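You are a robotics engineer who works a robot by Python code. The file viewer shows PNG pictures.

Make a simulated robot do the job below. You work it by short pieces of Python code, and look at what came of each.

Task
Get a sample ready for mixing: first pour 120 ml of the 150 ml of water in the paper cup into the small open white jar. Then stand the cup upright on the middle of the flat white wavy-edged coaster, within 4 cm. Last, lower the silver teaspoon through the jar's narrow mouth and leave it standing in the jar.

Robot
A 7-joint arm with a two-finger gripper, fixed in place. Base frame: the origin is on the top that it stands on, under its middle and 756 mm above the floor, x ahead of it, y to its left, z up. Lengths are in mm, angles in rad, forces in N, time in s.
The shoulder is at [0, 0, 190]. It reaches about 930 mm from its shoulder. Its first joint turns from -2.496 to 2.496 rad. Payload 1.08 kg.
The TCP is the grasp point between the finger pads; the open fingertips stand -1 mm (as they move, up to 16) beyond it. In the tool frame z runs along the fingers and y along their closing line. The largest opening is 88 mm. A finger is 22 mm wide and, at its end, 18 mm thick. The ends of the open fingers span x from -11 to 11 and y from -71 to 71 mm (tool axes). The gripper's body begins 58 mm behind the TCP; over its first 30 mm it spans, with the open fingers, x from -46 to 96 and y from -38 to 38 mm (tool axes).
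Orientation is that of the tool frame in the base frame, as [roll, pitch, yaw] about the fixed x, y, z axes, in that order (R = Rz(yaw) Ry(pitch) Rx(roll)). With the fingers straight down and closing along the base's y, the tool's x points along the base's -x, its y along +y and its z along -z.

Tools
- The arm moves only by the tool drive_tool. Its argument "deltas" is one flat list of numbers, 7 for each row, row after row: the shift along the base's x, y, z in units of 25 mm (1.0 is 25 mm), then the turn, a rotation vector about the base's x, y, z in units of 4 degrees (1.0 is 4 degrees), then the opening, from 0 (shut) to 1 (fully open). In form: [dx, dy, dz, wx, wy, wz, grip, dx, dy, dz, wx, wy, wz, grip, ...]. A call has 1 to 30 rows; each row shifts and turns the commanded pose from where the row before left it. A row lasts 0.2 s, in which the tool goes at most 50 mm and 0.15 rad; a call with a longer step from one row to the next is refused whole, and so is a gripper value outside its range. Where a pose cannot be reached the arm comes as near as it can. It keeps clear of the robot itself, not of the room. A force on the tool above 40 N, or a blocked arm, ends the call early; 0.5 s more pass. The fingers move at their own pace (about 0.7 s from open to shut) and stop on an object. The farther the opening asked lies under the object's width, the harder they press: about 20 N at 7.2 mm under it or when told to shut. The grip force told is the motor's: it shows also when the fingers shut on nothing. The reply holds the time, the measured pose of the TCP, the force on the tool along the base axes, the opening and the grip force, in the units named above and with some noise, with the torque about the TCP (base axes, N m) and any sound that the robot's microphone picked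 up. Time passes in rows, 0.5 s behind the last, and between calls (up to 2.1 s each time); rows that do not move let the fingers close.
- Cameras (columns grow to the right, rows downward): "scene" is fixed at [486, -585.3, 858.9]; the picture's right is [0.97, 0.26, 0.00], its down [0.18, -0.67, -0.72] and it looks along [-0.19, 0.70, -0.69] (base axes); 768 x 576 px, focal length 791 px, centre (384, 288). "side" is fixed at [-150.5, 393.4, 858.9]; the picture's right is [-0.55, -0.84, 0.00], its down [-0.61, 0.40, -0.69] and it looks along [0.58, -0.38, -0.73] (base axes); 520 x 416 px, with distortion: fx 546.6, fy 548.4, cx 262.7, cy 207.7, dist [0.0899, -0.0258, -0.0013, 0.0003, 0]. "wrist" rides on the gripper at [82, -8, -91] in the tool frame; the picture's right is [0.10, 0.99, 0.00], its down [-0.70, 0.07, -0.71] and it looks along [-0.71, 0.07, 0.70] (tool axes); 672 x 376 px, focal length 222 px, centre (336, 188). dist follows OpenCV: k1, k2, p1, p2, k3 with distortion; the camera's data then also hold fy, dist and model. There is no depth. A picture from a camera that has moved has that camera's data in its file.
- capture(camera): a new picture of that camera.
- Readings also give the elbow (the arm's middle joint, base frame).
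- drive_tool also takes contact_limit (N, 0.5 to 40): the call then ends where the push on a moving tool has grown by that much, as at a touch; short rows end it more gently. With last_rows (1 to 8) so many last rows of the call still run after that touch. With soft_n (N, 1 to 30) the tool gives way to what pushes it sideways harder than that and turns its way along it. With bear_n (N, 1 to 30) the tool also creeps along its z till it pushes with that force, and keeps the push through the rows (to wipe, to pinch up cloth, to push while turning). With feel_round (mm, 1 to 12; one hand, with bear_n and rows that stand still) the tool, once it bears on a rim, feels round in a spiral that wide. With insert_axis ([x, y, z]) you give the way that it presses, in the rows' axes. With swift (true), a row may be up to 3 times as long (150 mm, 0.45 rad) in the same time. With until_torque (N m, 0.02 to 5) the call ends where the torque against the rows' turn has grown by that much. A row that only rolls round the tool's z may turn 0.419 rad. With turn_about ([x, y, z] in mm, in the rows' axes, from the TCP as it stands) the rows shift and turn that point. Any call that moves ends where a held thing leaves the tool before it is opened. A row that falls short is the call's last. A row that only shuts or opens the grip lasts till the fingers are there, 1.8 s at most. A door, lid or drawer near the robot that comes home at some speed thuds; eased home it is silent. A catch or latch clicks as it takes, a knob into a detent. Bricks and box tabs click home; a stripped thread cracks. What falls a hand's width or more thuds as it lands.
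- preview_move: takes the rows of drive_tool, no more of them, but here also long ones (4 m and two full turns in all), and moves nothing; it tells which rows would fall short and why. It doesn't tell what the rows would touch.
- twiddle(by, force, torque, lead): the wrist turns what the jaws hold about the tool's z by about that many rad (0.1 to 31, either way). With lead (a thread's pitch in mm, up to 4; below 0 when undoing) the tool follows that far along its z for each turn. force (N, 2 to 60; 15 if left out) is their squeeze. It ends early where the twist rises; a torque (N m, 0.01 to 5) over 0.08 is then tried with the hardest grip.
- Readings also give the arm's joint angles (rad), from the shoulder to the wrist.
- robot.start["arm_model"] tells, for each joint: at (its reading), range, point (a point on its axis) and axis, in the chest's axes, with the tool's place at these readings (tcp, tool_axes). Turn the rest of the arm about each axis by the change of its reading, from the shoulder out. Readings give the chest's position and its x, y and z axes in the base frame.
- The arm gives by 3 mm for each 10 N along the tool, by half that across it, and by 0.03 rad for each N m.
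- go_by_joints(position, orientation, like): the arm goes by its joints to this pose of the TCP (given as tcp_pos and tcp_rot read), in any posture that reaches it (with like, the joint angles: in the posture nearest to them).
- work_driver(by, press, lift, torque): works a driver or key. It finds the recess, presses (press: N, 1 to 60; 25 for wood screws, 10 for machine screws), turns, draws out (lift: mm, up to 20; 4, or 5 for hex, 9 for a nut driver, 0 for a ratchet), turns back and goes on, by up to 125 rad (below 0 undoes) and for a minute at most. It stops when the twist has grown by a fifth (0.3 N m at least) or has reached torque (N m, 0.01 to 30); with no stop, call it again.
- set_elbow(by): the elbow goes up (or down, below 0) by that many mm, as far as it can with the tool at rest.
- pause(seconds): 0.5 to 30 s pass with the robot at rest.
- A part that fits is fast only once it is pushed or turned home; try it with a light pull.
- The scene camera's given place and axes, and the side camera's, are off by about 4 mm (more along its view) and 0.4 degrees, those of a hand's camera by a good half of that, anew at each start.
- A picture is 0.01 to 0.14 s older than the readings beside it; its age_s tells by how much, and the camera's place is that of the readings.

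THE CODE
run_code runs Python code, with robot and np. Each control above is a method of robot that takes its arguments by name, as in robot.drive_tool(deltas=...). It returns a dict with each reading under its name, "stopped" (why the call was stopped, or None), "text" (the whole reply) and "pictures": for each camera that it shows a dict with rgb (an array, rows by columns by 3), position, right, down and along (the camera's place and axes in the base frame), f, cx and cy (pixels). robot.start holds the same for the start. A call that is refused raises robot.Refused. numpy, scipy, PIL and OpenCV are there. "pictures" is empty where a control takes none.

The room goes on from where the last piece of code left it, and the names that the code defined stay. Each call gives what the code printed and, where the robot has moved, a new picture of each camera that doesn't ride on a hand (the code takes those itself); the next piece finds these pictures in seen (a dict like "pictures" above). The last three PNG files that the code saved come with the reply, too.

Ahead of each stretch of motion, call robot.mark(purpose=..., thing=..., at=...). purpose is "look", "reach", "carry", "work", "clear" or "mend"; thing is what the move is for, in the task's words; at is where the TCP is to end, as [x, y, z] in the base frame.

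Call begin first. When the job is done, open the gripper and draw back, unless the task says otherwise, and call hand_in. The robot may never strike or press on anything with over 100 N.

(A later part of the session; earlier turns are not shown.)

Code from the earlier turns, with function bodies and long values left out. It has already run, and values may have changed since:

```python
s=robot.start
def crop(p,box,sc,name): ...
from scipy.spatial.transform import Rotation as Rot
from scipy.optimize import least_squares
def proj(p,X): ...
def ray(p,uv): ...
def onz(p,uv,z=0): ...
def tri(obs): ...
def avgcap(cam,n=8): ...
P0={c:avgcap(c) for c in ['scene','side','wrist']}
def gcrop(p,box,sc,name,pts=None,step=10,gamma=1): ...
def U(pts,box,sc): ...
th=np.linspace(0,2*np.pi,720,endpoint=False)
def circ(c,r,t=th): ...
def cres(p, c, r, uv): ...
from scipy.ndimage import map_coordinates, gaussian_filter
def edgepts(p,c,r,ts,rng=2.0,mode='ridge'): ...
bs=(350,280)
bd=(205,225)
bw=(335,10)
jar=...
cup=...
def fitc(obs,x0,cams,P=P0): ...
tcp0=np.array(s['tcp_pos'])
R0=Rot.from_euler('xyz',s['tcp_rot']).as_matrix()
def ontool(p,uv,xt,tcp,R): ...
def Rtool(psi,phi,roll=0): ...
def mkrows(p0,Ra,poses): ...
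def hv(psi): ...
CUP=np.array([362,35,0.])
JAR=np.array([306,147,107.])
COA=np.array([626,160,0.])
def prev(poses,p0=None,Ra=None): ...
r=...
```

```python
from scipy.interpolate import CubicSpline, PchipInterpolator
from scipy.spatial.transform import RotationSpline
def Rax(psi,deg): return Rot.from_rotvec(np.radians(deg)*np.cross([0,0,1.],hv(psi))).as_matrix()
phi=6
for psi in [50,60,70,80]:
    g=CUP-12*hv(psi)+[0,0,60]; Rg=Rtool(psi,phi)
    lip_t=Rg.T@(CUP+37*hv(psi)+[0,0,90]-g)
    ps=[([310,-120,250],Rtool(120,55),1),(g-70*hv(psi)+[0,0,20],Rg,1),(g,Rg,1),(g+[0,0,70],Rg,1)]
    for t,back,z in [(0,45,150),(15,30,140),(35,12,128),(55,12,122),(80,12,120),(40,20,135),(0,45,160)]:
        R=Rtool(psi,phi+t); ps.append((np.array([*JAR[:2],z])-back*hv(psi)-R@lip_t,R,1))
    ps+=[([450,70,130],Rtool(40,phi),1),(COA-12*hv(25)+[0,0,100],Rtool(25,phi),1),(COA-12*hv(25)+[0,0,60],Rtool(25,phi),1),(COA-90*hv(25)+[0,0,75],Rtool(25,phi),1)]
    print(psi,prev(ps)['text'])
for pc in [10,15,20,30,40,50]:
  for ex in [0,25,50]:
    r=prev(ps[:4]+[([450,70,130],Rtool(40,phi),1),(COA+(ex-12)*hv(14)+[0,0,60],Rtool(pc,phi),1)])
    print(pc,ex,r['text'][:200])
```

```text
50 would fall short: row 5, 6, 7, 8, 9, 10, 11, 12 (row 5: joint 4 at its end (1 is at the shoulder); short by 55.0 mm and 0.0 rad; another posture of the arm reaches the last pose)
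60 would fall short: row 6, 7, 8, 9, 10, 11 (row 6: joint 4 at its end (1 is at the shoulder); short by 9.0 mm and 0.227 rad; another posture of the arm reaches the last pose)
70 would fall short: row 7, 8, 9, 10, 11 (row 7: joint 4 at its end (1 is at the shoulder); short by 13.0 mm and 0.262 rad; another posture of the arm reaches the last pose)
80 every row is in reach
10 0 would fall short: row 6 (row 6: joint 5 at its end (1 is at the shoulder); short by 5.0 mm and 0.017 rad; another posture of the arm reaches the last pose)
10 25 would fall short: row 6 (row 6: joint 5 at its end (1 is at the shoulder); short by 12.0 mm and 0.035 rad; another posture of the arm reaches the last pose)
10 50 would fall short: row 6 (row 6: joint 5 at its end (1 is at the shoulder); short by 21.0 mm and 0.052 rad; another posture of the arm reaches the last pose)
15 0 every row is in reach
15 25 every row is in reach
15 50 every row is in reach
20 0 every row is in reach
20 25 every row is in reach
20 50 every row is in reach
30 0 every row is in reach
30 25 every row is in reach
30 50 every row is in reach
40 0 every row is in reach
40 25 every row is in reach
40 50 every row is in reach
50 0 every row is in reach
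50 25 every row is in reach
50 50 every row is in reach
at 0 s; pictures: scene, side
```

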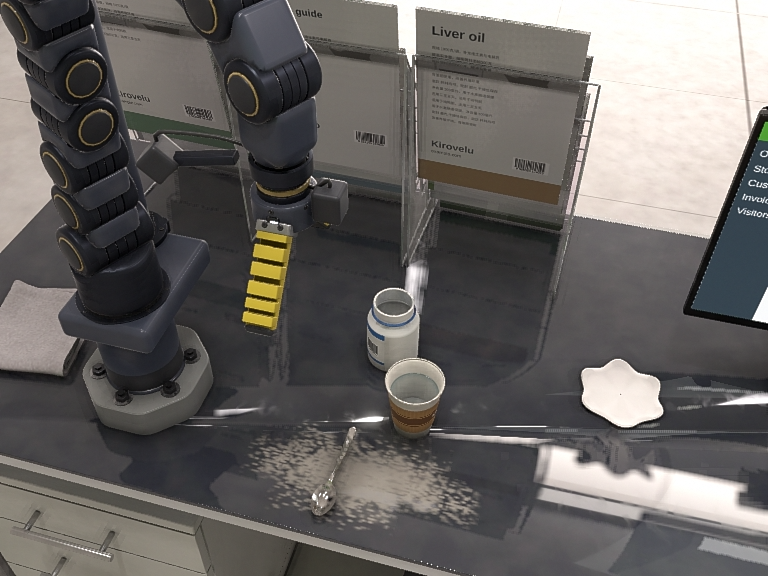

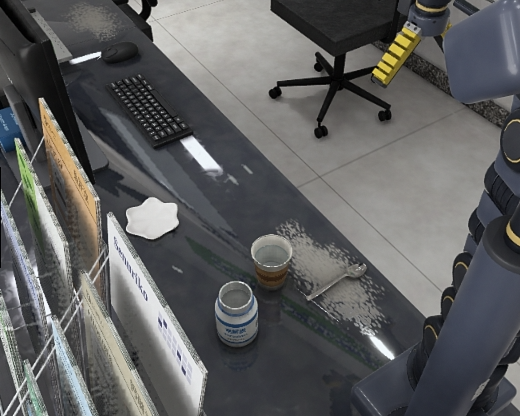

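```python
def pourprev(pg,pp,phi=6,dr=0,dz=0):
    g=CUP-12*hv(pg)+[0,0,60]; Rg=Rtool(pg,phi)
    lip_t=Rg.T@(CUP+37*hv(pg)+[0,0,90]-g)
    ps=[([310,-120,250],Rtool(120,55),1),(g-70*hv(pg)+[0,0,20],Rg,1),(g,Rg,1),(g+[0,0,50],Rg,1)]
    for t,back,z in [(0,45,150),(15,30,140),(35,12,128),(45,12,125),(55,12,122),(68,12,122),(82,12,120),(60,20,135),(40,20,135),(20,30,145),(0,45,160)]:
        R=Rtool(pp,phi+t); ps.append((np.array([*JAR[:2],z+dz])-back*hv(pp)-R@lip_t+dr*hv(10),R,1))
    ps+=[([450,70,130],Rtool(55,phi),1),(COA-12*hv(30)+[0,0,100],Rtool(30,phi),1),(COA-12*hv(30)+[0,0,60],Rtool(30,phi),1),(COA-90*hv(30)+[0,0,75],Rtool(30,phi),1)]
    return prev(ps)['text'][:170]
for pp in [85,95,105,115]:
    for dr in [-30,-15,0,20]:
        print(pp,dr,pourprev(75,pp,dr=dr))
for pg in [80,90,100]: print(pg,pourprev(pg,100))
```

```text
85 -30 every row is in reach
85 -15 every row is in reach
85 0 every row is in reach
85 20 every row is in reach
95 -30 every row is in reach
95 -15 every row is in reach
95 0 every row is in reach
95 20 every row is in reach
105 -30 every row is in reach
105 -15 every row is in reach
105 0 every row is in reach
105 20 every row is in reach
115 -30 every row is in reach
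115 -15 every row is in reach
115 0 every row is in reach
115 20 every row is in reach
80 every row is in reach
90 every row is in reach
100 every row is in reach
at 0 s; pictures: scene, side
```

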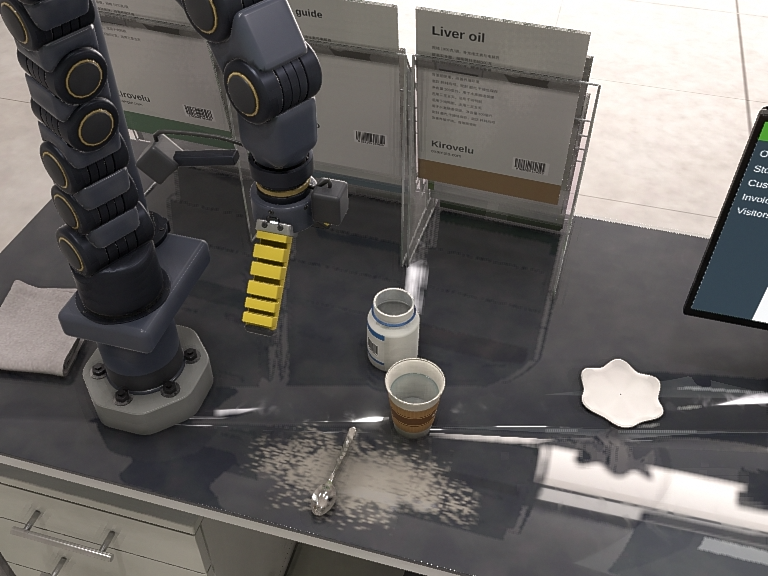

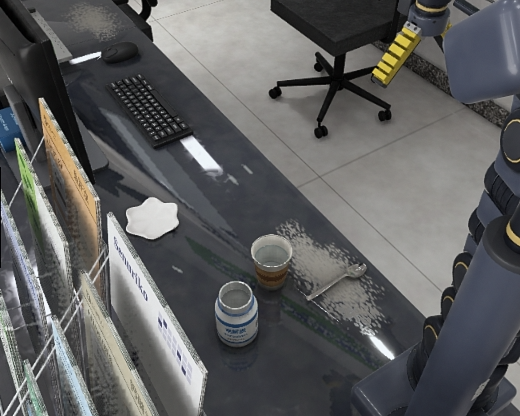

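```python
class St: pass
S=St(); S.p=tcp0.copy(); S.R=R0.copy(); S.g=1.0
LOG=[]
def ease(n):
    t=np.arange(1,n+1)/n; return t*t*(3-2*t)
def path(wps,n,g=None,ts=None,p0=None,Ra=None,ez=True):
    """smooth path through waypoints [(p,R)], n rows"""
    Ps=np.array([S.p if p0 is None else p0]+[w[0] for w in wps],float); Rs=Rot.from_matrix([S.R if Ra is None else Ra]+[w[1] for w in wps])
    if ts is None:
        d=[max(np.linalg.norm(Ps[i+1]-Ps[i]),300*(Rs[i+1]*Rs[i].inv()).magnitude(),1e-3) for i in range(len(wps))]
        ts=np.r_[0,np.cumsum(d)]/sum(d)
    u=ease(n) if ez else np.arange(1,n+1)/n
    pp=PchipInterpolator(ts,Ps)(u) if len(wps)>1 else Ps[0]+np.outer(u,Ps[1]-Ps[0])
    if len(wps)>1: rr=RotationSpline(ts,Rs)(u).as_matrix()
    else:
        rv=(Rs[1]*Rs[0].inv()).as_rotvec(); rr=(Rot.from_rotvec(np.outer(u,rv))*Rs[0]).as_matrix()
    gs=np.full(n,S.g) if g is None else (np.full(n,g) if np.isscalar(g) else g)
    return [(pp[i],rr[i],float(gs[i])) for i in range(n)]
def chk(poses):
    r=np.array(mkrows(S.p,S.R,poses)).reshape(-1,7)
    print('rows',len(r),'max mm',(np.linalg.norm(r[:,:3],axis=1).max()*25).round(1),'max deg',(np.linalg.norm(r[:,3:6],axis=1).max()*4).round(1))
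    t=robot.preview_move(deltas=[float(v) for v in r.ravel()])['text']; print(t); return 'every row' in t
def ang(R):
    z=R[:,2]; return np.round([np.degrees(np.arctan2(R[0,1],-R[1,1])),np.degrees(np.arctan2(-z[2],R[2,0])),np.degrees(np.arcsin(R[2,1]))],2)
def go(poses,**kw):
    r=robot.drive_tool(deltas=mkrows(S.p,S.R,poses),**kw)
    S.mp=np.array(r['tcp_pos']); S.mR=Rot.from_euler('xyz',r['tcp_rot']).as_matrix(); S.r=r
    S.p,S.R,S.g=np.array(poses[-1][0],float),poses[-1][1],poses[-1][2]
    LOG.append(r)
    print(r['text']); print('err mm',(S.mp-S.p).round(1),'err deg',np.degrees(Rot.from_matrix(S.mR@S.R.T).as_rotvec()).round(2),'psi/phi/roll',ang(S.mR))
    if r['stopped']: print('STOPPED',r['stopped']); S.p,S.R=S.mp.copy(),S.mR.copy()
    return r
ps=path([([362,-70,122],Rtool(90,8))],24)
if chk(ps):
    robot.mark(purpose='reach',thing='paper cup',at=[362,-70,122])
    go(ps)
    W1=avgcap('wrist',6); W1['tcp']=S.mp; W1['R']=S.mR
    gcrop(W1,(0,0,672,376),2,'a.png',step=50)
```

```text
rows 24 max mm 20.2 max deg 7.2
every row is in reach
clock: 5.3
tcp_pos: [362.2, -71.2, 123.2]
tcp_rot: [-3.139, -1.436, 1.567]
contact_force: [0.3, 1.0, -0.9]
ft_torque: [0.0, -0.01, 0.0]
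finger_gap: 87.8
gripper_force: 0.1
joint angles: [0.356, 0.468, 0.311, 0.269, 0.614, 0.635, 0.436]
elbow: [283.3, -245.8, 317.1]
joints allow a turn about the tool's z of: [2.443, -3.316]
chest position: [0.9, 0.2, 274.6]
chest axes: [[1.0, 0.0, 0.0], [0.0, 1.0, 0.0], [0.0, 0.0, 1.0]]
err mm [ 0.2 -1.2  1.2] err deg [ 0.28  0.02 -0.07] psi/phi/roll [ 8.993e+01  7.720e+00 -2.000e-02]
at 5 s; pictures: scene, side, a.png
```

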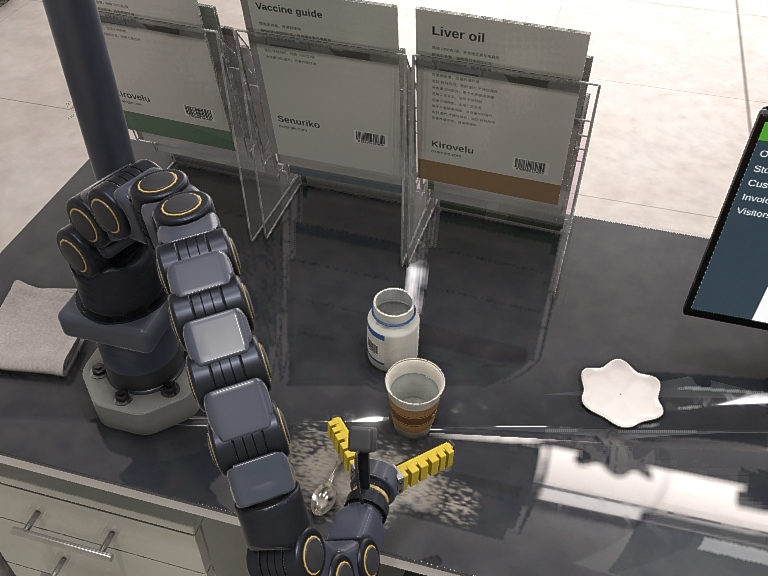

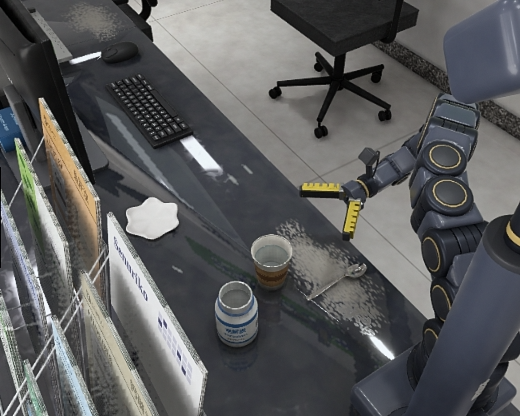

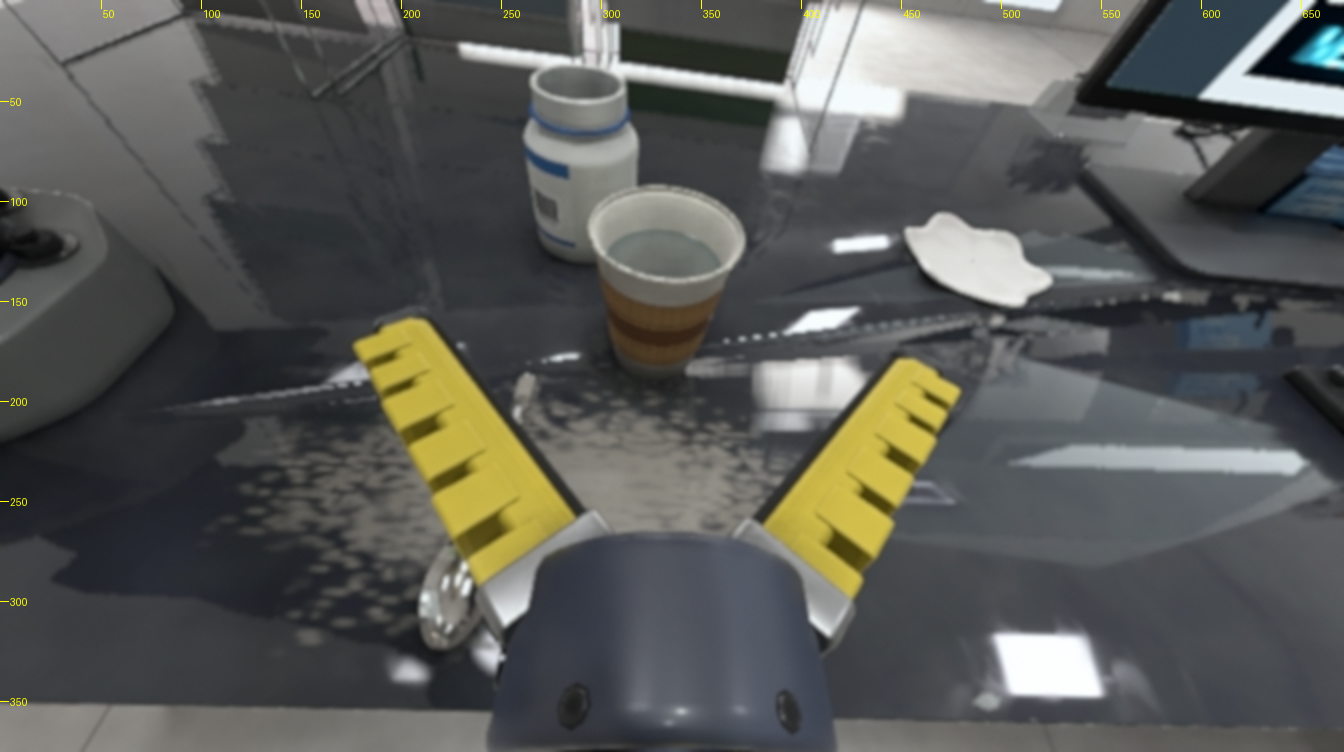

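```python
gcrop(W1,(250,20,385,200),7,'a.png',gamma=.8)
P1={c:avgcap(c,6) for c in ['scene','side']}
gcrop(P1['scene'],(315,400,470,530),7,'b.png',gamma=.8)
gcrop(P1['side'],(290,135,400,250),9,'c.png',gamma=.8)
print({k:v for k,v in W1.items() if k!='rgb'})
```

```text
{'position': array([ 355. , -149.5,  216.4]), 'right': array([0.9947, 0.0135, 0.1026]), 'down': array([ 0.0726, -0.7972, -0.5994]), 'along': array([ 0.0736,  0.6036, -0.7939]), 'f': 222.3, 'cx': 336.0, 'cy': 188.0, 'age_s': 0.038, 'tcp': array([362.2, -71.2, 123.2]), 'R': array([[ 5.10181393e-04,  9.99999186e-01,  1.16923558e-03],
       [ 1.34387520e-01, -1.22719140e-03,  9.90928095e-01],
       [ 9.90928723e-01, -3.48422406e-04, -1.34388036e-01]])}
at 5 s; pictures: a.png, b.png, c.png
```

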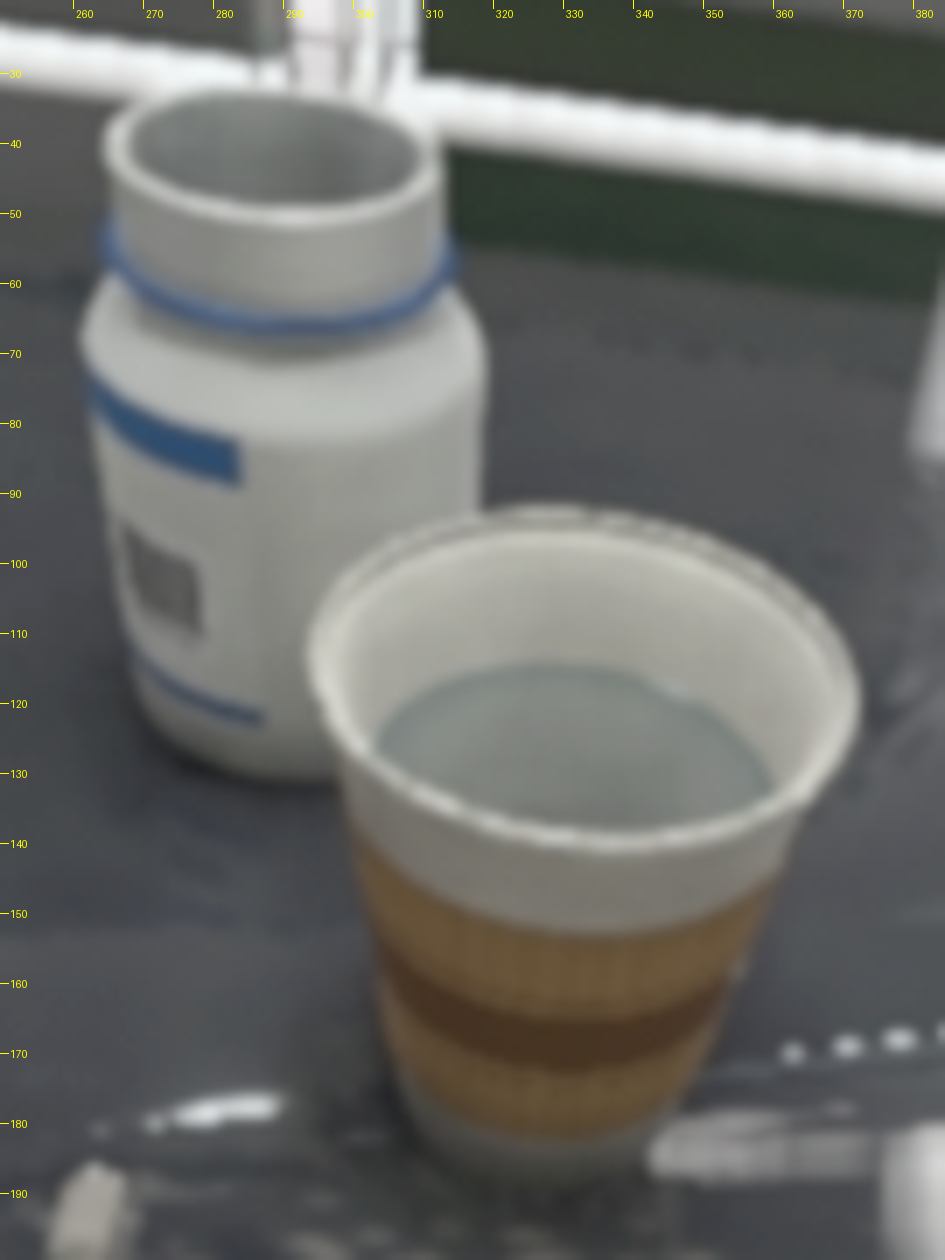

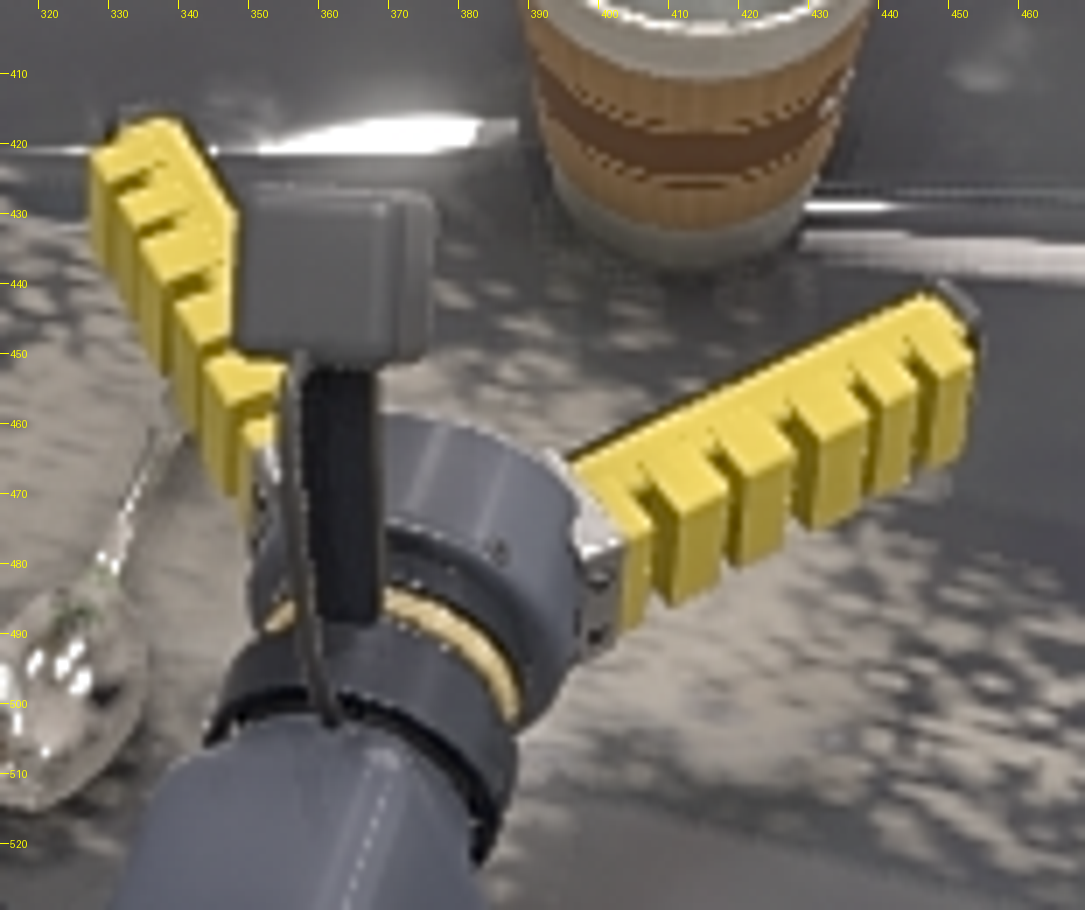

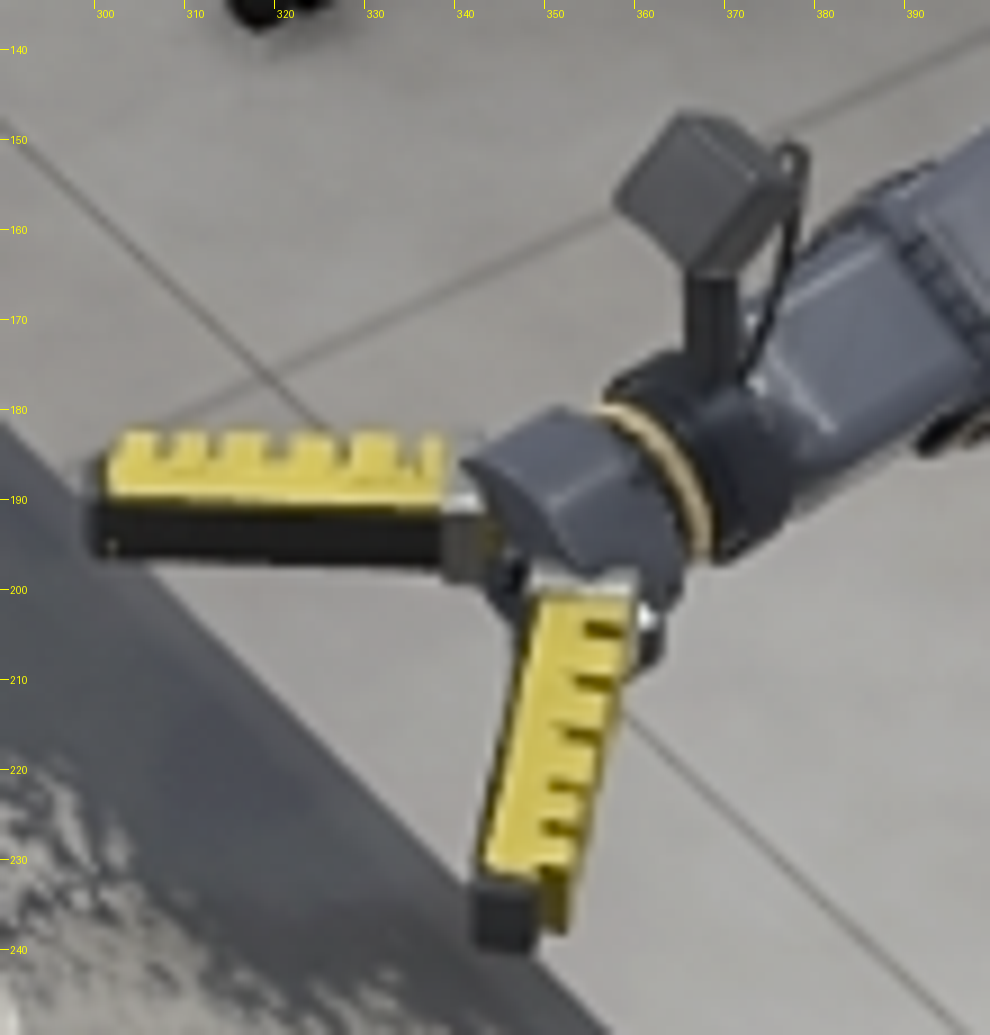

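```python
P0['wrist']['tcp']=tcp0;P0['wrist']['R']=R0
V={'sc':('scene',P0['scene']),'sd':('side',P0['side']),'w0':('wrist',P0['wrist']),'w1':('wrist',W1)}
def corr(p,e):
    B=np.c_[p['right'],p['down'],p['along']]; u,_,vt=np.linalg.svd(B);B=u@vt
    q=dict(p); q['position']=p['position']+B@e[:3]; B2=B@Rot.from_rotvec(np.radians(e[3:])).as_matrix()
    q['right'],q['down'],q['along']=B2.T
    if 'dist' not in p: q['cx']=p['cx']-.5;q['cy']=p['cy']-.5
    return q
b1=(250,20)
# circle observations: name -> view -> uv
CO={'jar':{'sc':jar['scene'],'sd':jar['side'],'w0':jar['wrist'],'w1':U([(115,150),(432,165),(290,215),(170,197),(390,200),(150,108)],b1,7)},
 'cup':{'sc':cup['scene'],'sd':cup['side'],'w0':cup['wrist'],'w1':U([(308,655),(560,504),(861,700),(620,852),(400,540),(760,562),(800,808),(420,808)],b1,7)},
 'ring':{'sc':U([(350,365),(250,345),(450,342),(185,270),(515,275)],bs,8),'sd':U([(305,905),(190,868),(420,868),(135,780),(482,765)],bd,10),'w0':U([(1075,430),(1120,342),(1200,280),(1280,262)],bw,7),'w1':U([(290,326),(180,310),(400,308),(120,273),(448,278)],b1,7)},
 'water':{'sc':U([(515,745),(400,778),(640,785),(335,855),(700,860)],bs,8),'sd':U([(660,200),(560,228),(770,230),(508,290),(822,290)],bd,10),'w0':U([(778,510),(735,600),(640,648),(570,625)],bw,7),'w1':U([(560,662),(450,682),(680,690),(385,730),(760,760)],b1,7)},
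 'sleeve':{'sc':U([(520,1050),(410,1025),(630,1028),(340,975),(695,982)],bs,8),'sd':U([(665,469),(570,445),(760,445)],bd,10),'w1':U([(595,933),(480,918),(700,920),(400,878),(765,890)],b1,7)},
 'sleeveb':{'sc':U([(510,1222),(420,1200),(600,1202)],bs,8),'sd':U([(665,618),(590,595),(740,595)],bd,10),'w1':U([(550,1140),(470,1122),(630,1128)],b1,7)},
 'cupb':{'sc':U([(505,1268),(420,1250),(590,1247),(375,1210)],bs,8),'sd':U([(665,652),(590,632),(740,632)],bd,10),'w1':U([(545,1182),(460,1162),(620,1168)],b1,7)},
 'jarb':{'sc':U([(280,728),(200,690)],bs,8),'sd':U([(320,1222),(200,1185),(440,1182)],bd,10),'w0':U([(915,300),(980,205),(1080,147)],bw,7),'w1':U([(290,780),(200,762),(155,725)],b1,7)}}
T0=(tcp0,R0);T1=(W1['tcp'],W1['R'])
FO=[('w0',T0,(1,-1),U([(65,128)],(160,140),4)[0]),('w0',T0,(1,1),U([(1283,222)],(160,140),4)[0]),
 ('sc',T1,(1,-1),U([(90,153)],(315,400),7)[0]),('sc',T1,(1,1),U([(973,352)],(315,400),7)[0]),('sc',T1,(-1,1),U([(966,450)],(315,400),7)[0]),
 ('sd',T1,(1,1),U([(123,431)],(290,135),9)[0]),('sd',T1,(1,-1),U([(570,868)],(290,135),9)[0]),('sd',T1,(-1,-1),U([(567,935)],(290,135),9)[0]),
 ('sc',T0,(1,-1),U([(489,1042)],(120,60),4)[0]),('sc',T0,(-1,-1),U([(611,1079)],(120,60),4)[0]),
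 ('sd',T0,(-1,1),U([(153,505)],(350,0),7)[0]),('sd',T0,(1,1),U([(237,568)],(350,0),7)[0])]
PO={'coa':[('sc',(621,393)),('sd',(151.5,218)),('w0',(427.5,171.5))],'spe':[('sc',(353.3,426.5)),('sd',(306.3,298.5)),('w0',(419.5,32.5)),('w1',(263.5,186))]}
par=dict(scene=np.zeros(6),side=np.zeros(6),wrist=np.zeros(6),J=[306,147.],C=[362,35.],jar=[107,26.5],cup=[90,38.3],ring=[90,28.],water=[66,32.],sleeve=[72,34.],sleeveb=[15,27.],cupb=[25.],jarb=[31.],F=[11,70,-18.],coa=[626,160,5.],spe=[287,7,4.])
def pack(d): return np.concatenate([np.array(v,float) for v in d.values()])
def unpack(x,d):
    o={};i=0
    for k,v in d.items(): o[k]=x[i:i+len(v)];i+=len(v)
    return o
def cdef(q,n):
    xy=q['J'] if n in('jar','ring','jarb') else q['C']
    if n=='cupb': return [*xy,0],q[n][0]
    if n=='jarb': return [*xy,2],q[n][0]
    return [*xy,q[n][0]],q[n][1]
def cres2(p,c,r,uv):
    pr=proj(p,circ(c,r)); cc=pr.mean(0)
    i=((uv[:,None]-pr[None])**2).sum(2).argmin(1)
    t=pr[(i+1)%len(pr)]-pr[i-1]; n=np.c_[t[:,1],-t[:,0]]; n/=np.linalg.norm(n,axis=1)[:,None]
    n*=np.sign((n*(pr[i]-cc)).sum(1))[:,None]
    return (n*(uv-pr[i])).sum(1)
def resid(x,verbose=False):
    q=unpack(x,par); cam={k:corr(p,q[c]) for k,(c,p) in V.items()}; out=[]
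    for n,o in CO.items():
        c,r=cdef(q,n)
        for k,uv in o.items():
            e=cres2(cam[k],c,r,uv); out.append(e/(.9 if n in('cupb','jarb') else .45))
            if verbose: print(n,k,e.round(1))
    for k,(t,R),sg,uv in FO:
        e=proj(cam[k],t+R@(q['F']*[sg[0],sg[1],1]))[0]-uv; out.append(e/.8)
        if verbose: print('F',k,sg,e.round(1))
    for n,o in PO.items():
        for k,uv in o:
            e=proj(cam[k],q[n])[0]-uv; out.append(e/.8)
            if verbose: print(n,k,e.round(1))
    out+=[q['scene']/[3,3,5,.3,.3,.3],q['side']/[3,3,5,.3,.3,.3],q['wrist']/[1.8,1.8,3,.18,.18,.18],[(q['F'][0]-11)/.5]]
    return np.concatenate(out)
sol=least_squares(resid,pack(par),loss='soft_l1',x_scale=1.0)
Q=unpack(sol.x,par); sd=unpack(np.sqrt(np.diag(np.linalg.inv(sol.jac.T@sol.jac))),par)
for k in Q: print(k,Q[k].round(2),sd[k].round(2))
_=resid(sol.x,True)
```

```text
scene [-4.07 -0.82 -5.84 -0.02  0.57 -0.23] [2.   1.75 3.87 0.11 0.13 0.17]
side [-1.14  0.46  1.52  0.08  0.21  0.36] [2.4  2.25 2.9  0.13 0.15 0.17]
wrist [ 2.22 -2.81 -1.16 -0.2  -0.27 -0.02] [0.59 0.79 1.05 0.13 0.14 0.13]
J [307.7  146.95] [0.56 1.04]
C [364.48  36.49] [0.38 0.88]
jar [108.57  26.37] [0.7  0.18]
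cup [90.97 38.22] [0.67 0.22]
ring [92.71 29.02] [0.8  0.35]
water [69.77 30.04] [0.86 0.4 ]
sleeve [73.67 35.05] [1.57 1.01]
sleeveb [22.75 29.99] [5.23 3.44]
cupb [23.24] [0.79]
jarb [34.34] [0.78]
F [ 11.32  72.75 -16.19] [0.39 0.51 0.84]
coa [630.9  158.75   6.08] [1.46 1.91 2.22]
spe [290.61   7.69   4.65] [0.83 1.33 1.66]
jar sc [-0.2 -0.  -0.1 -0.   0.1  0.6 -0.1 -0.4]
jar sd [-0.3 -0.1  0.1  0.1  0.4  0.3  0.   0.2]
jar w0 [ 0.1  0.1  0.2  0.   0.1 -0.3]
jar w1 [-0.1 -0.  -0.2  0.4 -0.2 -0.9]
cup sc [ 0.1 -0.2 -0.4  0.3 -0.1  0.2 -0.2 -0.6]
cup sd [-0.4  0.2 -0.5  0.1 -0.2 -0.1  0.1 -0.2]
cup w0 [0.8 0.2 0.2 0.6 1.  0.7]
cup w1 [-0.6  0.9 -0.1 -0.1 -0.3  0.3  0.3  0.2]
ring sc [-0.2  0.2 -0.2 -0.3  0.1]
ring sd [ 0.  -0.1  0.1 -0.  -0.1]
ring w0 [ 0.2  0.  -0.2 -0.3]
ring w1 [-0.2  0.3 -0.3  0.4  0.8]
water sc [-0.2 -0.6 -0.3 -0.1 -0.1]
water sd [-0.2 -0.  -0.1 -0.   0. ]
water w0 [0.5 0.3 0.2 0.4]
water w1 [ 0.2 -0.1  0.3  0.1  0.1]
sleeve sc [-0.1  0.  -0.3  0.1 -0.4]
sleeve sd [ 0.2 -0.1 -0.3]
sleeve w1 [-0.4  0.3 -0.1  0.4  0.4]
sleeveb sc [0.4 0.2 0.1]
sleeveb sd [ 0.6 -0.2 -0.1]
sleeveb w1 [-0.2 -0.1 -0.4]
cupb sc [0.1 0.8 0.3 1. ]
cupb sd [-0.1 -0.1  0.1]
cupb w1 [-1.3 -0.3 -0.6]
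jarb sc [-0.7 -0.4]
jarb sd [ 0.1  0.2 -0.3]
jarb w0 [ 0.1 -0.3  0.5]
jarb w1 [-0.6  0.4  0.8]
F w0 (1, -1) [ 0.6 -0.3]
F w0 (1, 1) [ 0.5 -1.2]
F sc (1, -1) [-0.8  0.2]
F sc (1, 1) [-0.1  0.7]
F sc (-1, 1) [-1.   0.6]
F sd (1, 1) [0.6 0.2]
F sd (1, -1) [ 0.6 -0.2]
F sd (-1, -1) [0.8 0. ]
F sc (1, -1) [0.3 0.6]
F sc (-1, -1) [-1.1 -2.6]
F sd (-1, 1) [0.1 1. ]
F sd (1, 1) [-0.5 -0. ]
coa sc [ 0.1 -0.3]
coa sd [0.2 0.3]
coa w0 [-0.5  0. ]
spe sc [-0.2 -0.1]
spe sd [-0.4 -0.1]
spe w0 [0.4 0.9]
spe w1 [-0.4  0.5]
at 5 s; pictures: none, as the robot has not moved
```

```python
cam={k:corr(p,Q[c]) for k,(c,p) in V.items()}
C=Q['C'];J=Q['J']
def silh(p,uv,cxy):
    o=p['position'];d=ray(p,uv); 
    t=-((o[:2]-cxy)@d[:2])/(d[:2]@d[:2]); X=o+t*d; return X[2].round(1),np.linalg.norm(X[:2]-cxy).round(1)
for uv in U([(340,765),(350,820),(362,900),(378,990),(402,1085),(800,822),(783,875),(755,950),(722,1030),(685,1100)],b1,7): print('w1',silh(cam['w1'],uv,C))
for uv in U([(305,920),(318,1000),(335,1090),(352,1165),(728,930),(708,1010),(682,1100),(655,1172)],bs,8): print('sc',silh(cam['sc'],uv,C))
for uv in U([(493,380),(507,470),(530,560),(838,385),(824,470),(800,560)],bd,10): print('sd',silh(cam['sd'],uv,C))
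def vol(t,rb,rt,zf,H,head=0):
    z=np.linspace(zf,H,600); r=rb+(rt-rb)*(z-zf)/(H-zf); t=np.radians(t)
    # water where  z cos t - x sin t <= H cos t - rt sin t + head
    x0=np.clip(((z-H)*np.cos(t)+rt*np.sin(t)-head)/np.sin(t),-r,r)
    A=r*r*np.arccos(x0/r)-x0*np.sqrt(r*r-x0*x0); return np.trapezoid(A,z)/1000
for geo in [(23.5,35,6,92),(24.5,35.5,8,92),(22.5,34.5,3,91.5),(24,36,6,92)]:
    z=np.linspace(geo[2],geo[3],1000); r=geo[0]+(geo[1]-geo[0])*(z-geo[2])/(geo[3]-geo[2]); cv=np.cumsum(np.pi*r*r)*(z[1]-z[0])/1000
    print(geo,'level150',np.interp(150,cv,z).round(1),'full',cv[-1].round(),[ (t,round(vol(t,*geo))) for t in (30,35,40,50,60,64,66,68,70,72,75)], 'head1',round(vol(68,*geo,1),1))
pts=np.vstack([proj(cam['w1'],circ([*C,z],r,th[::10])) for z,r in [(92,35),(69,31.9),(0,24)]])
gcrop(W1,(280,80,385,200),9,'a.png',pts=pts,gamma=.8)
pts=np.vstack([proj(cam['sc'],circ([*C,z],r,th[::10])) for z,r in [(92,35),(69,31.9),(6,23.5)]])
gcrop(P0['scene'],(375,350,455,445),12,'b.png',pts=pts,gamma=.8)
pts=np.vstack([proj(cam['w0'],circ([*C,z],r,th[::10])) for z,r in [(92,35),(69,31.9),(6,23.5)]])
gcrop(P0['wrist'],(400,55,465,120),14,'c.png',pts=pts,gamma=.8)
```

```text
w1 (np.float64(73.8), np.float64(34.0))
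w1 (np.float64(63.5), np.float64(32.9))
w1 (np.float64(47.2), np.float64(31.5))
w1 (np.float64(26.5), np.float64(29.3))
w1 (np.float64(1.0), np.float64(25.4))
w1 (np.float64(73.1), np.float64(33.7))
w1 (np.float64(62.7), np.float64(33.2))
w1 (np.float64(46.2), np.float64(31.8))
w1 (np.float64(26.1), np.float64(29.7))
w1 (np.float64(5.6), np.float64(26.2))
sc (np.float64(60.5), np.float64(33.8))
sc (np.float64(39.7), np.float64(31.4))
sc (np.float64(15.6), np.float64(28.3))
sc (np.float64(-5.1), np.float64(25.1))
sc (np.float64(64.9), np.float64(33.8))
sc (np.float64(43.8), np.float64(31.8))
sc (np.float64(19.1), np.float64(29.0))
sc (np.float64(-1.4), np.float64(25.6))
sd (np.float64(54.7), np.float64(31.8))
sd (np.float64(27.1), np.float64(29.5))
sd (np.float64(-1.7), np.float64(25.4))
sd (np.float64(55.0), np.float64(32.1))
sd (np.float64(28.9), np.float64(30.3))
sd (np.float64(-0.0), np.float64(26.5))
(23.5, 35, 6, 92) level150 67.9 full 234.0 [(30, 165), (35, 152), (40, 138), (50, 106), (60, 65), (64, 49), (66, 41), (68, 34), (70, 27), (72, 21), (75, 13)] head1 37.7
(24.5, 35.5, 8, 92) level150 66.9 full 240.0 [(30, 167), (35, 154), (40, 139), (50, 106), (60, 64), (64, 48), (66, 40), (68, 33), (70, 26), (72, 20), (75, 12)] head1 36.9
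(22.5, 34.5, 3, 91.5) level150 68.2 full 229.0 [(30, 163), (35, 150), (40, 137), (50, 106), (60, 67), (64, 50), (66, 43), (68, 35), (70, 28), (72, 22), (75, 13)] head1 39.1
(24, 36, 6, 92) level150 65.7 full 247.0 [(30, 171), (35, 157), (40, 142), (50, 108), (60, 65), (64, 48), (66, 41), (68, 33), (70, 26), (72, 20), (75, 12)] head1 37.2
at 5 s; pictures: a.png, b.png, c.png
```

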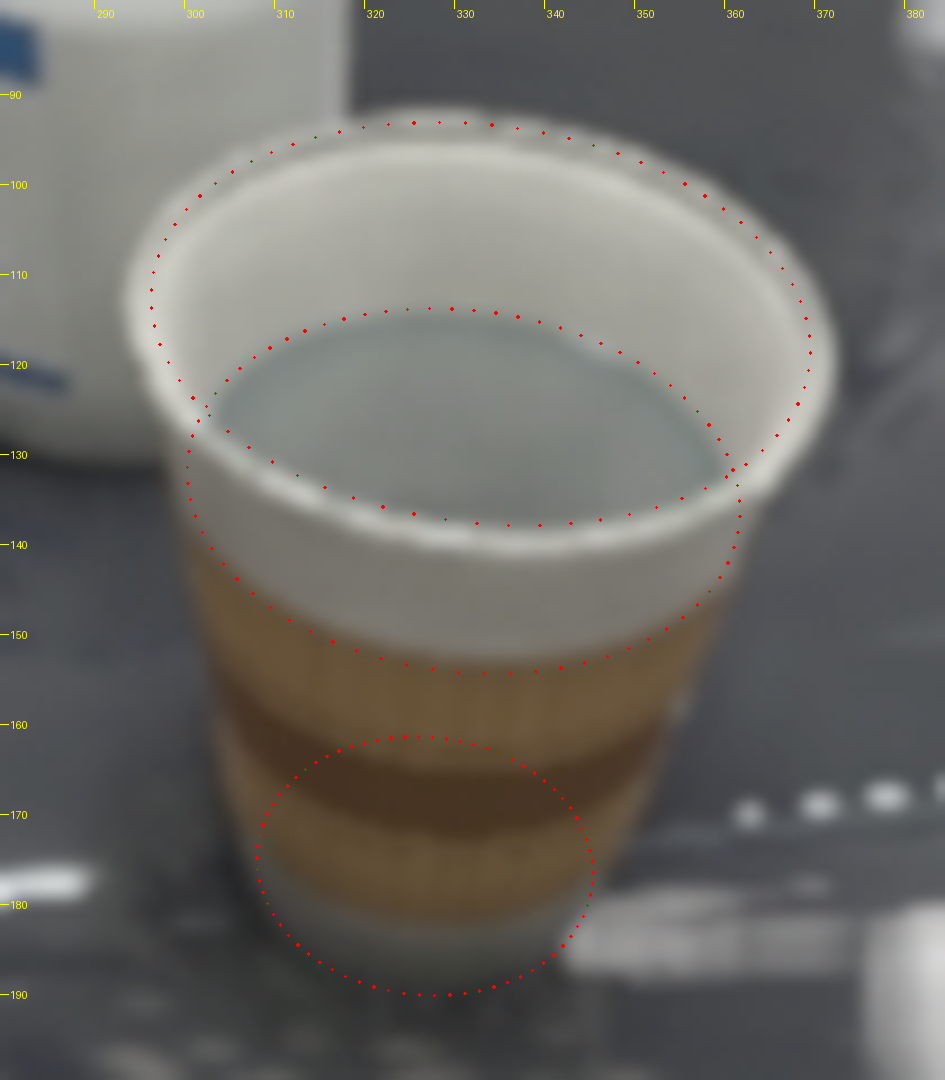

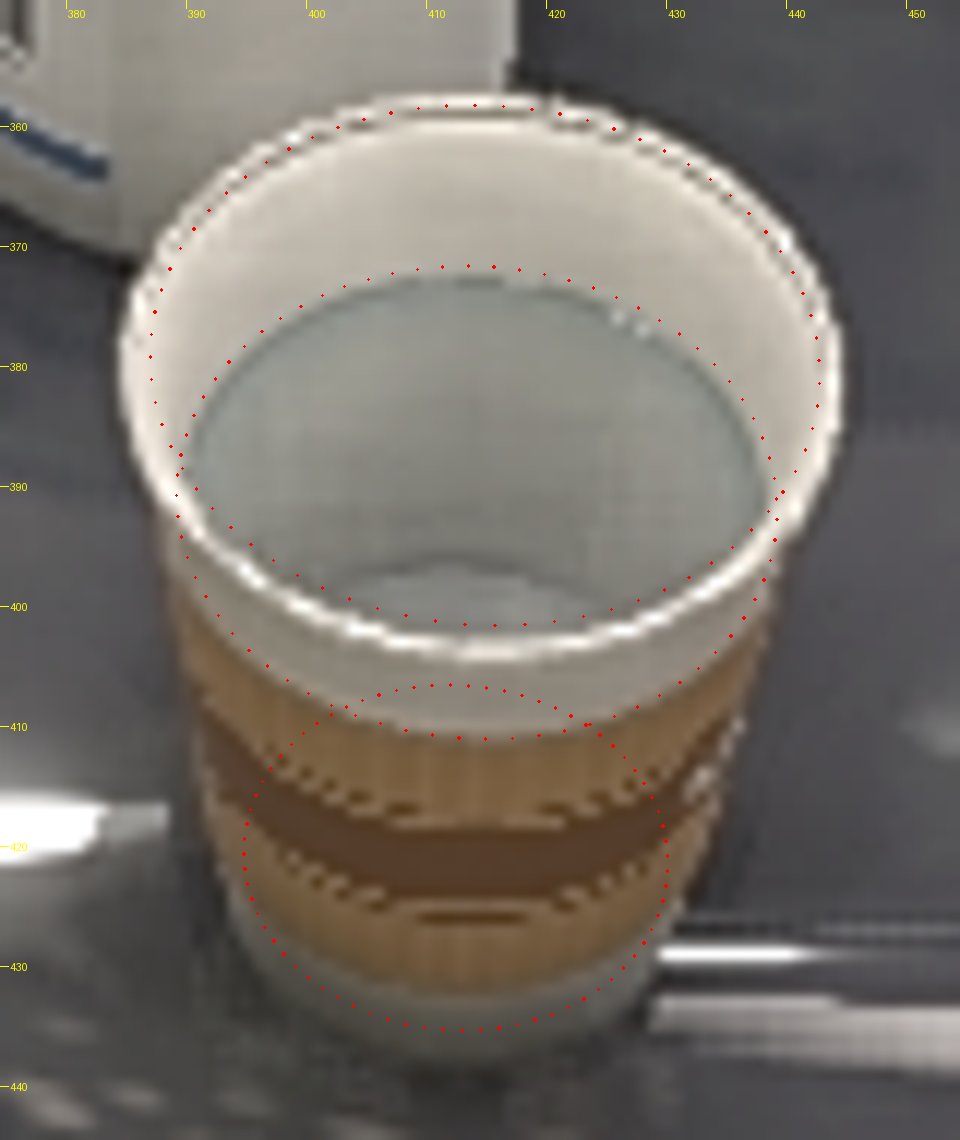

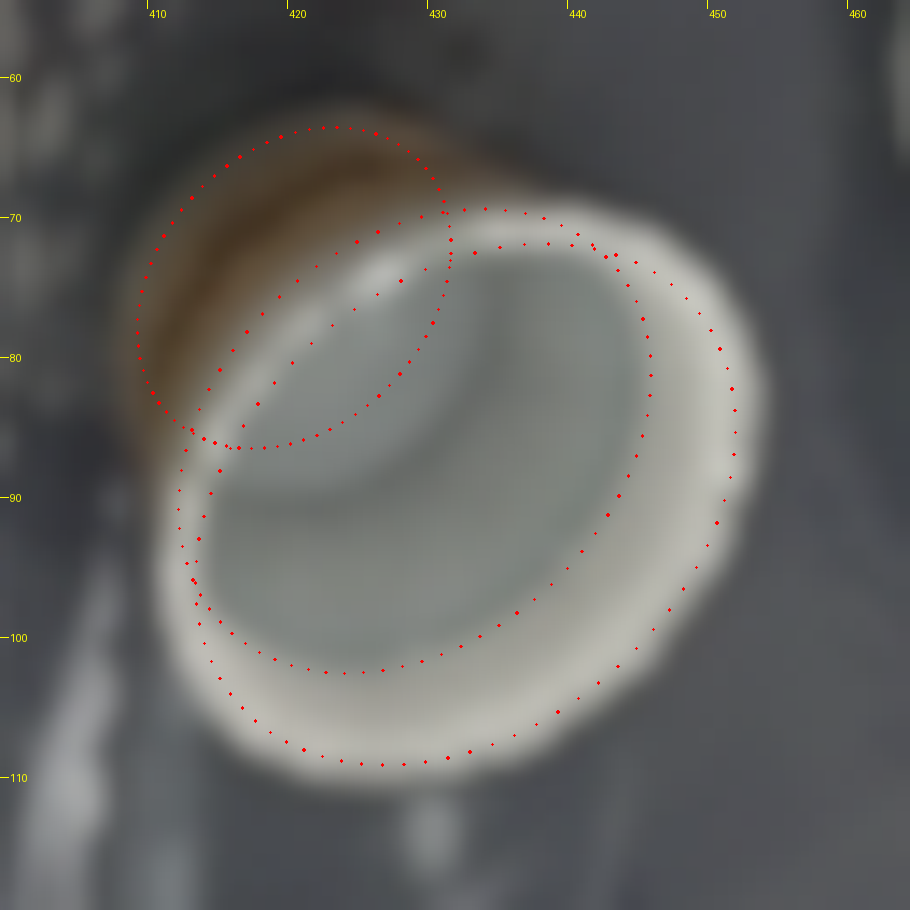

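```python
for nm,uv in [('Lin base',(527,466)),('Lin tip',(222,70)),('Rin base',(868,474)),('Rin tip',(1143,147))]:
    print(nm,ontool(cam['w0'],U([uv],(160,140),4)[0],11,tcp0,R0).round(1))
Rg=Rtool(90,5); G=np.array([364.5,23.5,56.5])
ps=path([([363.8,-20,76],Rtool(90,6)),(G,Rg)],12)
ps+=[ps[-1]]*3
if chk(ps):
    robot.mark(purpose='reach',thing='paper cup',at=G.tolist())
    go(ps)
    W2=avgcap('wrist',6); W2['tcp']=S.mp; W2['R']=S.mR
    c2=corr(W2,Q['wrist'])
    pts=np.vstack([proj(c2,circ([*C,z],r,th[::10])) for z,r in [(91,38.2),(69,31.5)]]+[proj(c2,circ([*J,108.5],26.4,th[::10]))])
    gcrop(W2,(160,0,500,290),4,'a.png',pts=pts,step=20)
```

```text
Lin base [ 11.  -15.5 -54.4]
Lin tip [ 11.  -60.5  -3.7]
Rin base [ 11.   15.1 -53.5]
Rin tip [11.  58.7 -4.5]
rows 15 max mm 14.1 max deg 0.4
every row is in reach
clock: 8.4
tcp_pos: [365.2, 22.0, 57.2]
tcp_rot: [3.125, -1.487, 1.595]
contact_force: [-0.1, 0.8, 0.5]
mean force: [0.22, -0.38, 0.1]
ft_torque: [-0.01, 0.0, -0.02]
finger_gap: 87.8
gripper_force: 0.0
joint angles: [0.215, 0.524, 0.276, 0.3, 0.812, 0.581, 0.264]
elbow: [313.4, -186.7, 258.6]
joints allow a turn about the tool's z of: [2.618, -3.316]
chest position: [0.9, 0.2, 274.6]
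chest axes: [[1.0, 0.0, 0.0], [0.0, 1.0, 0.0], [0.0, 0.0, 1.0]]
err mm [ 0.7 -1.5  0.7] err deg [ 0.2  -0.08  0.44] psi/phi/roll [9.044e+01 4.800e+00 8.000e-02]
at 8 s; pictures: scene, side, a.png
```

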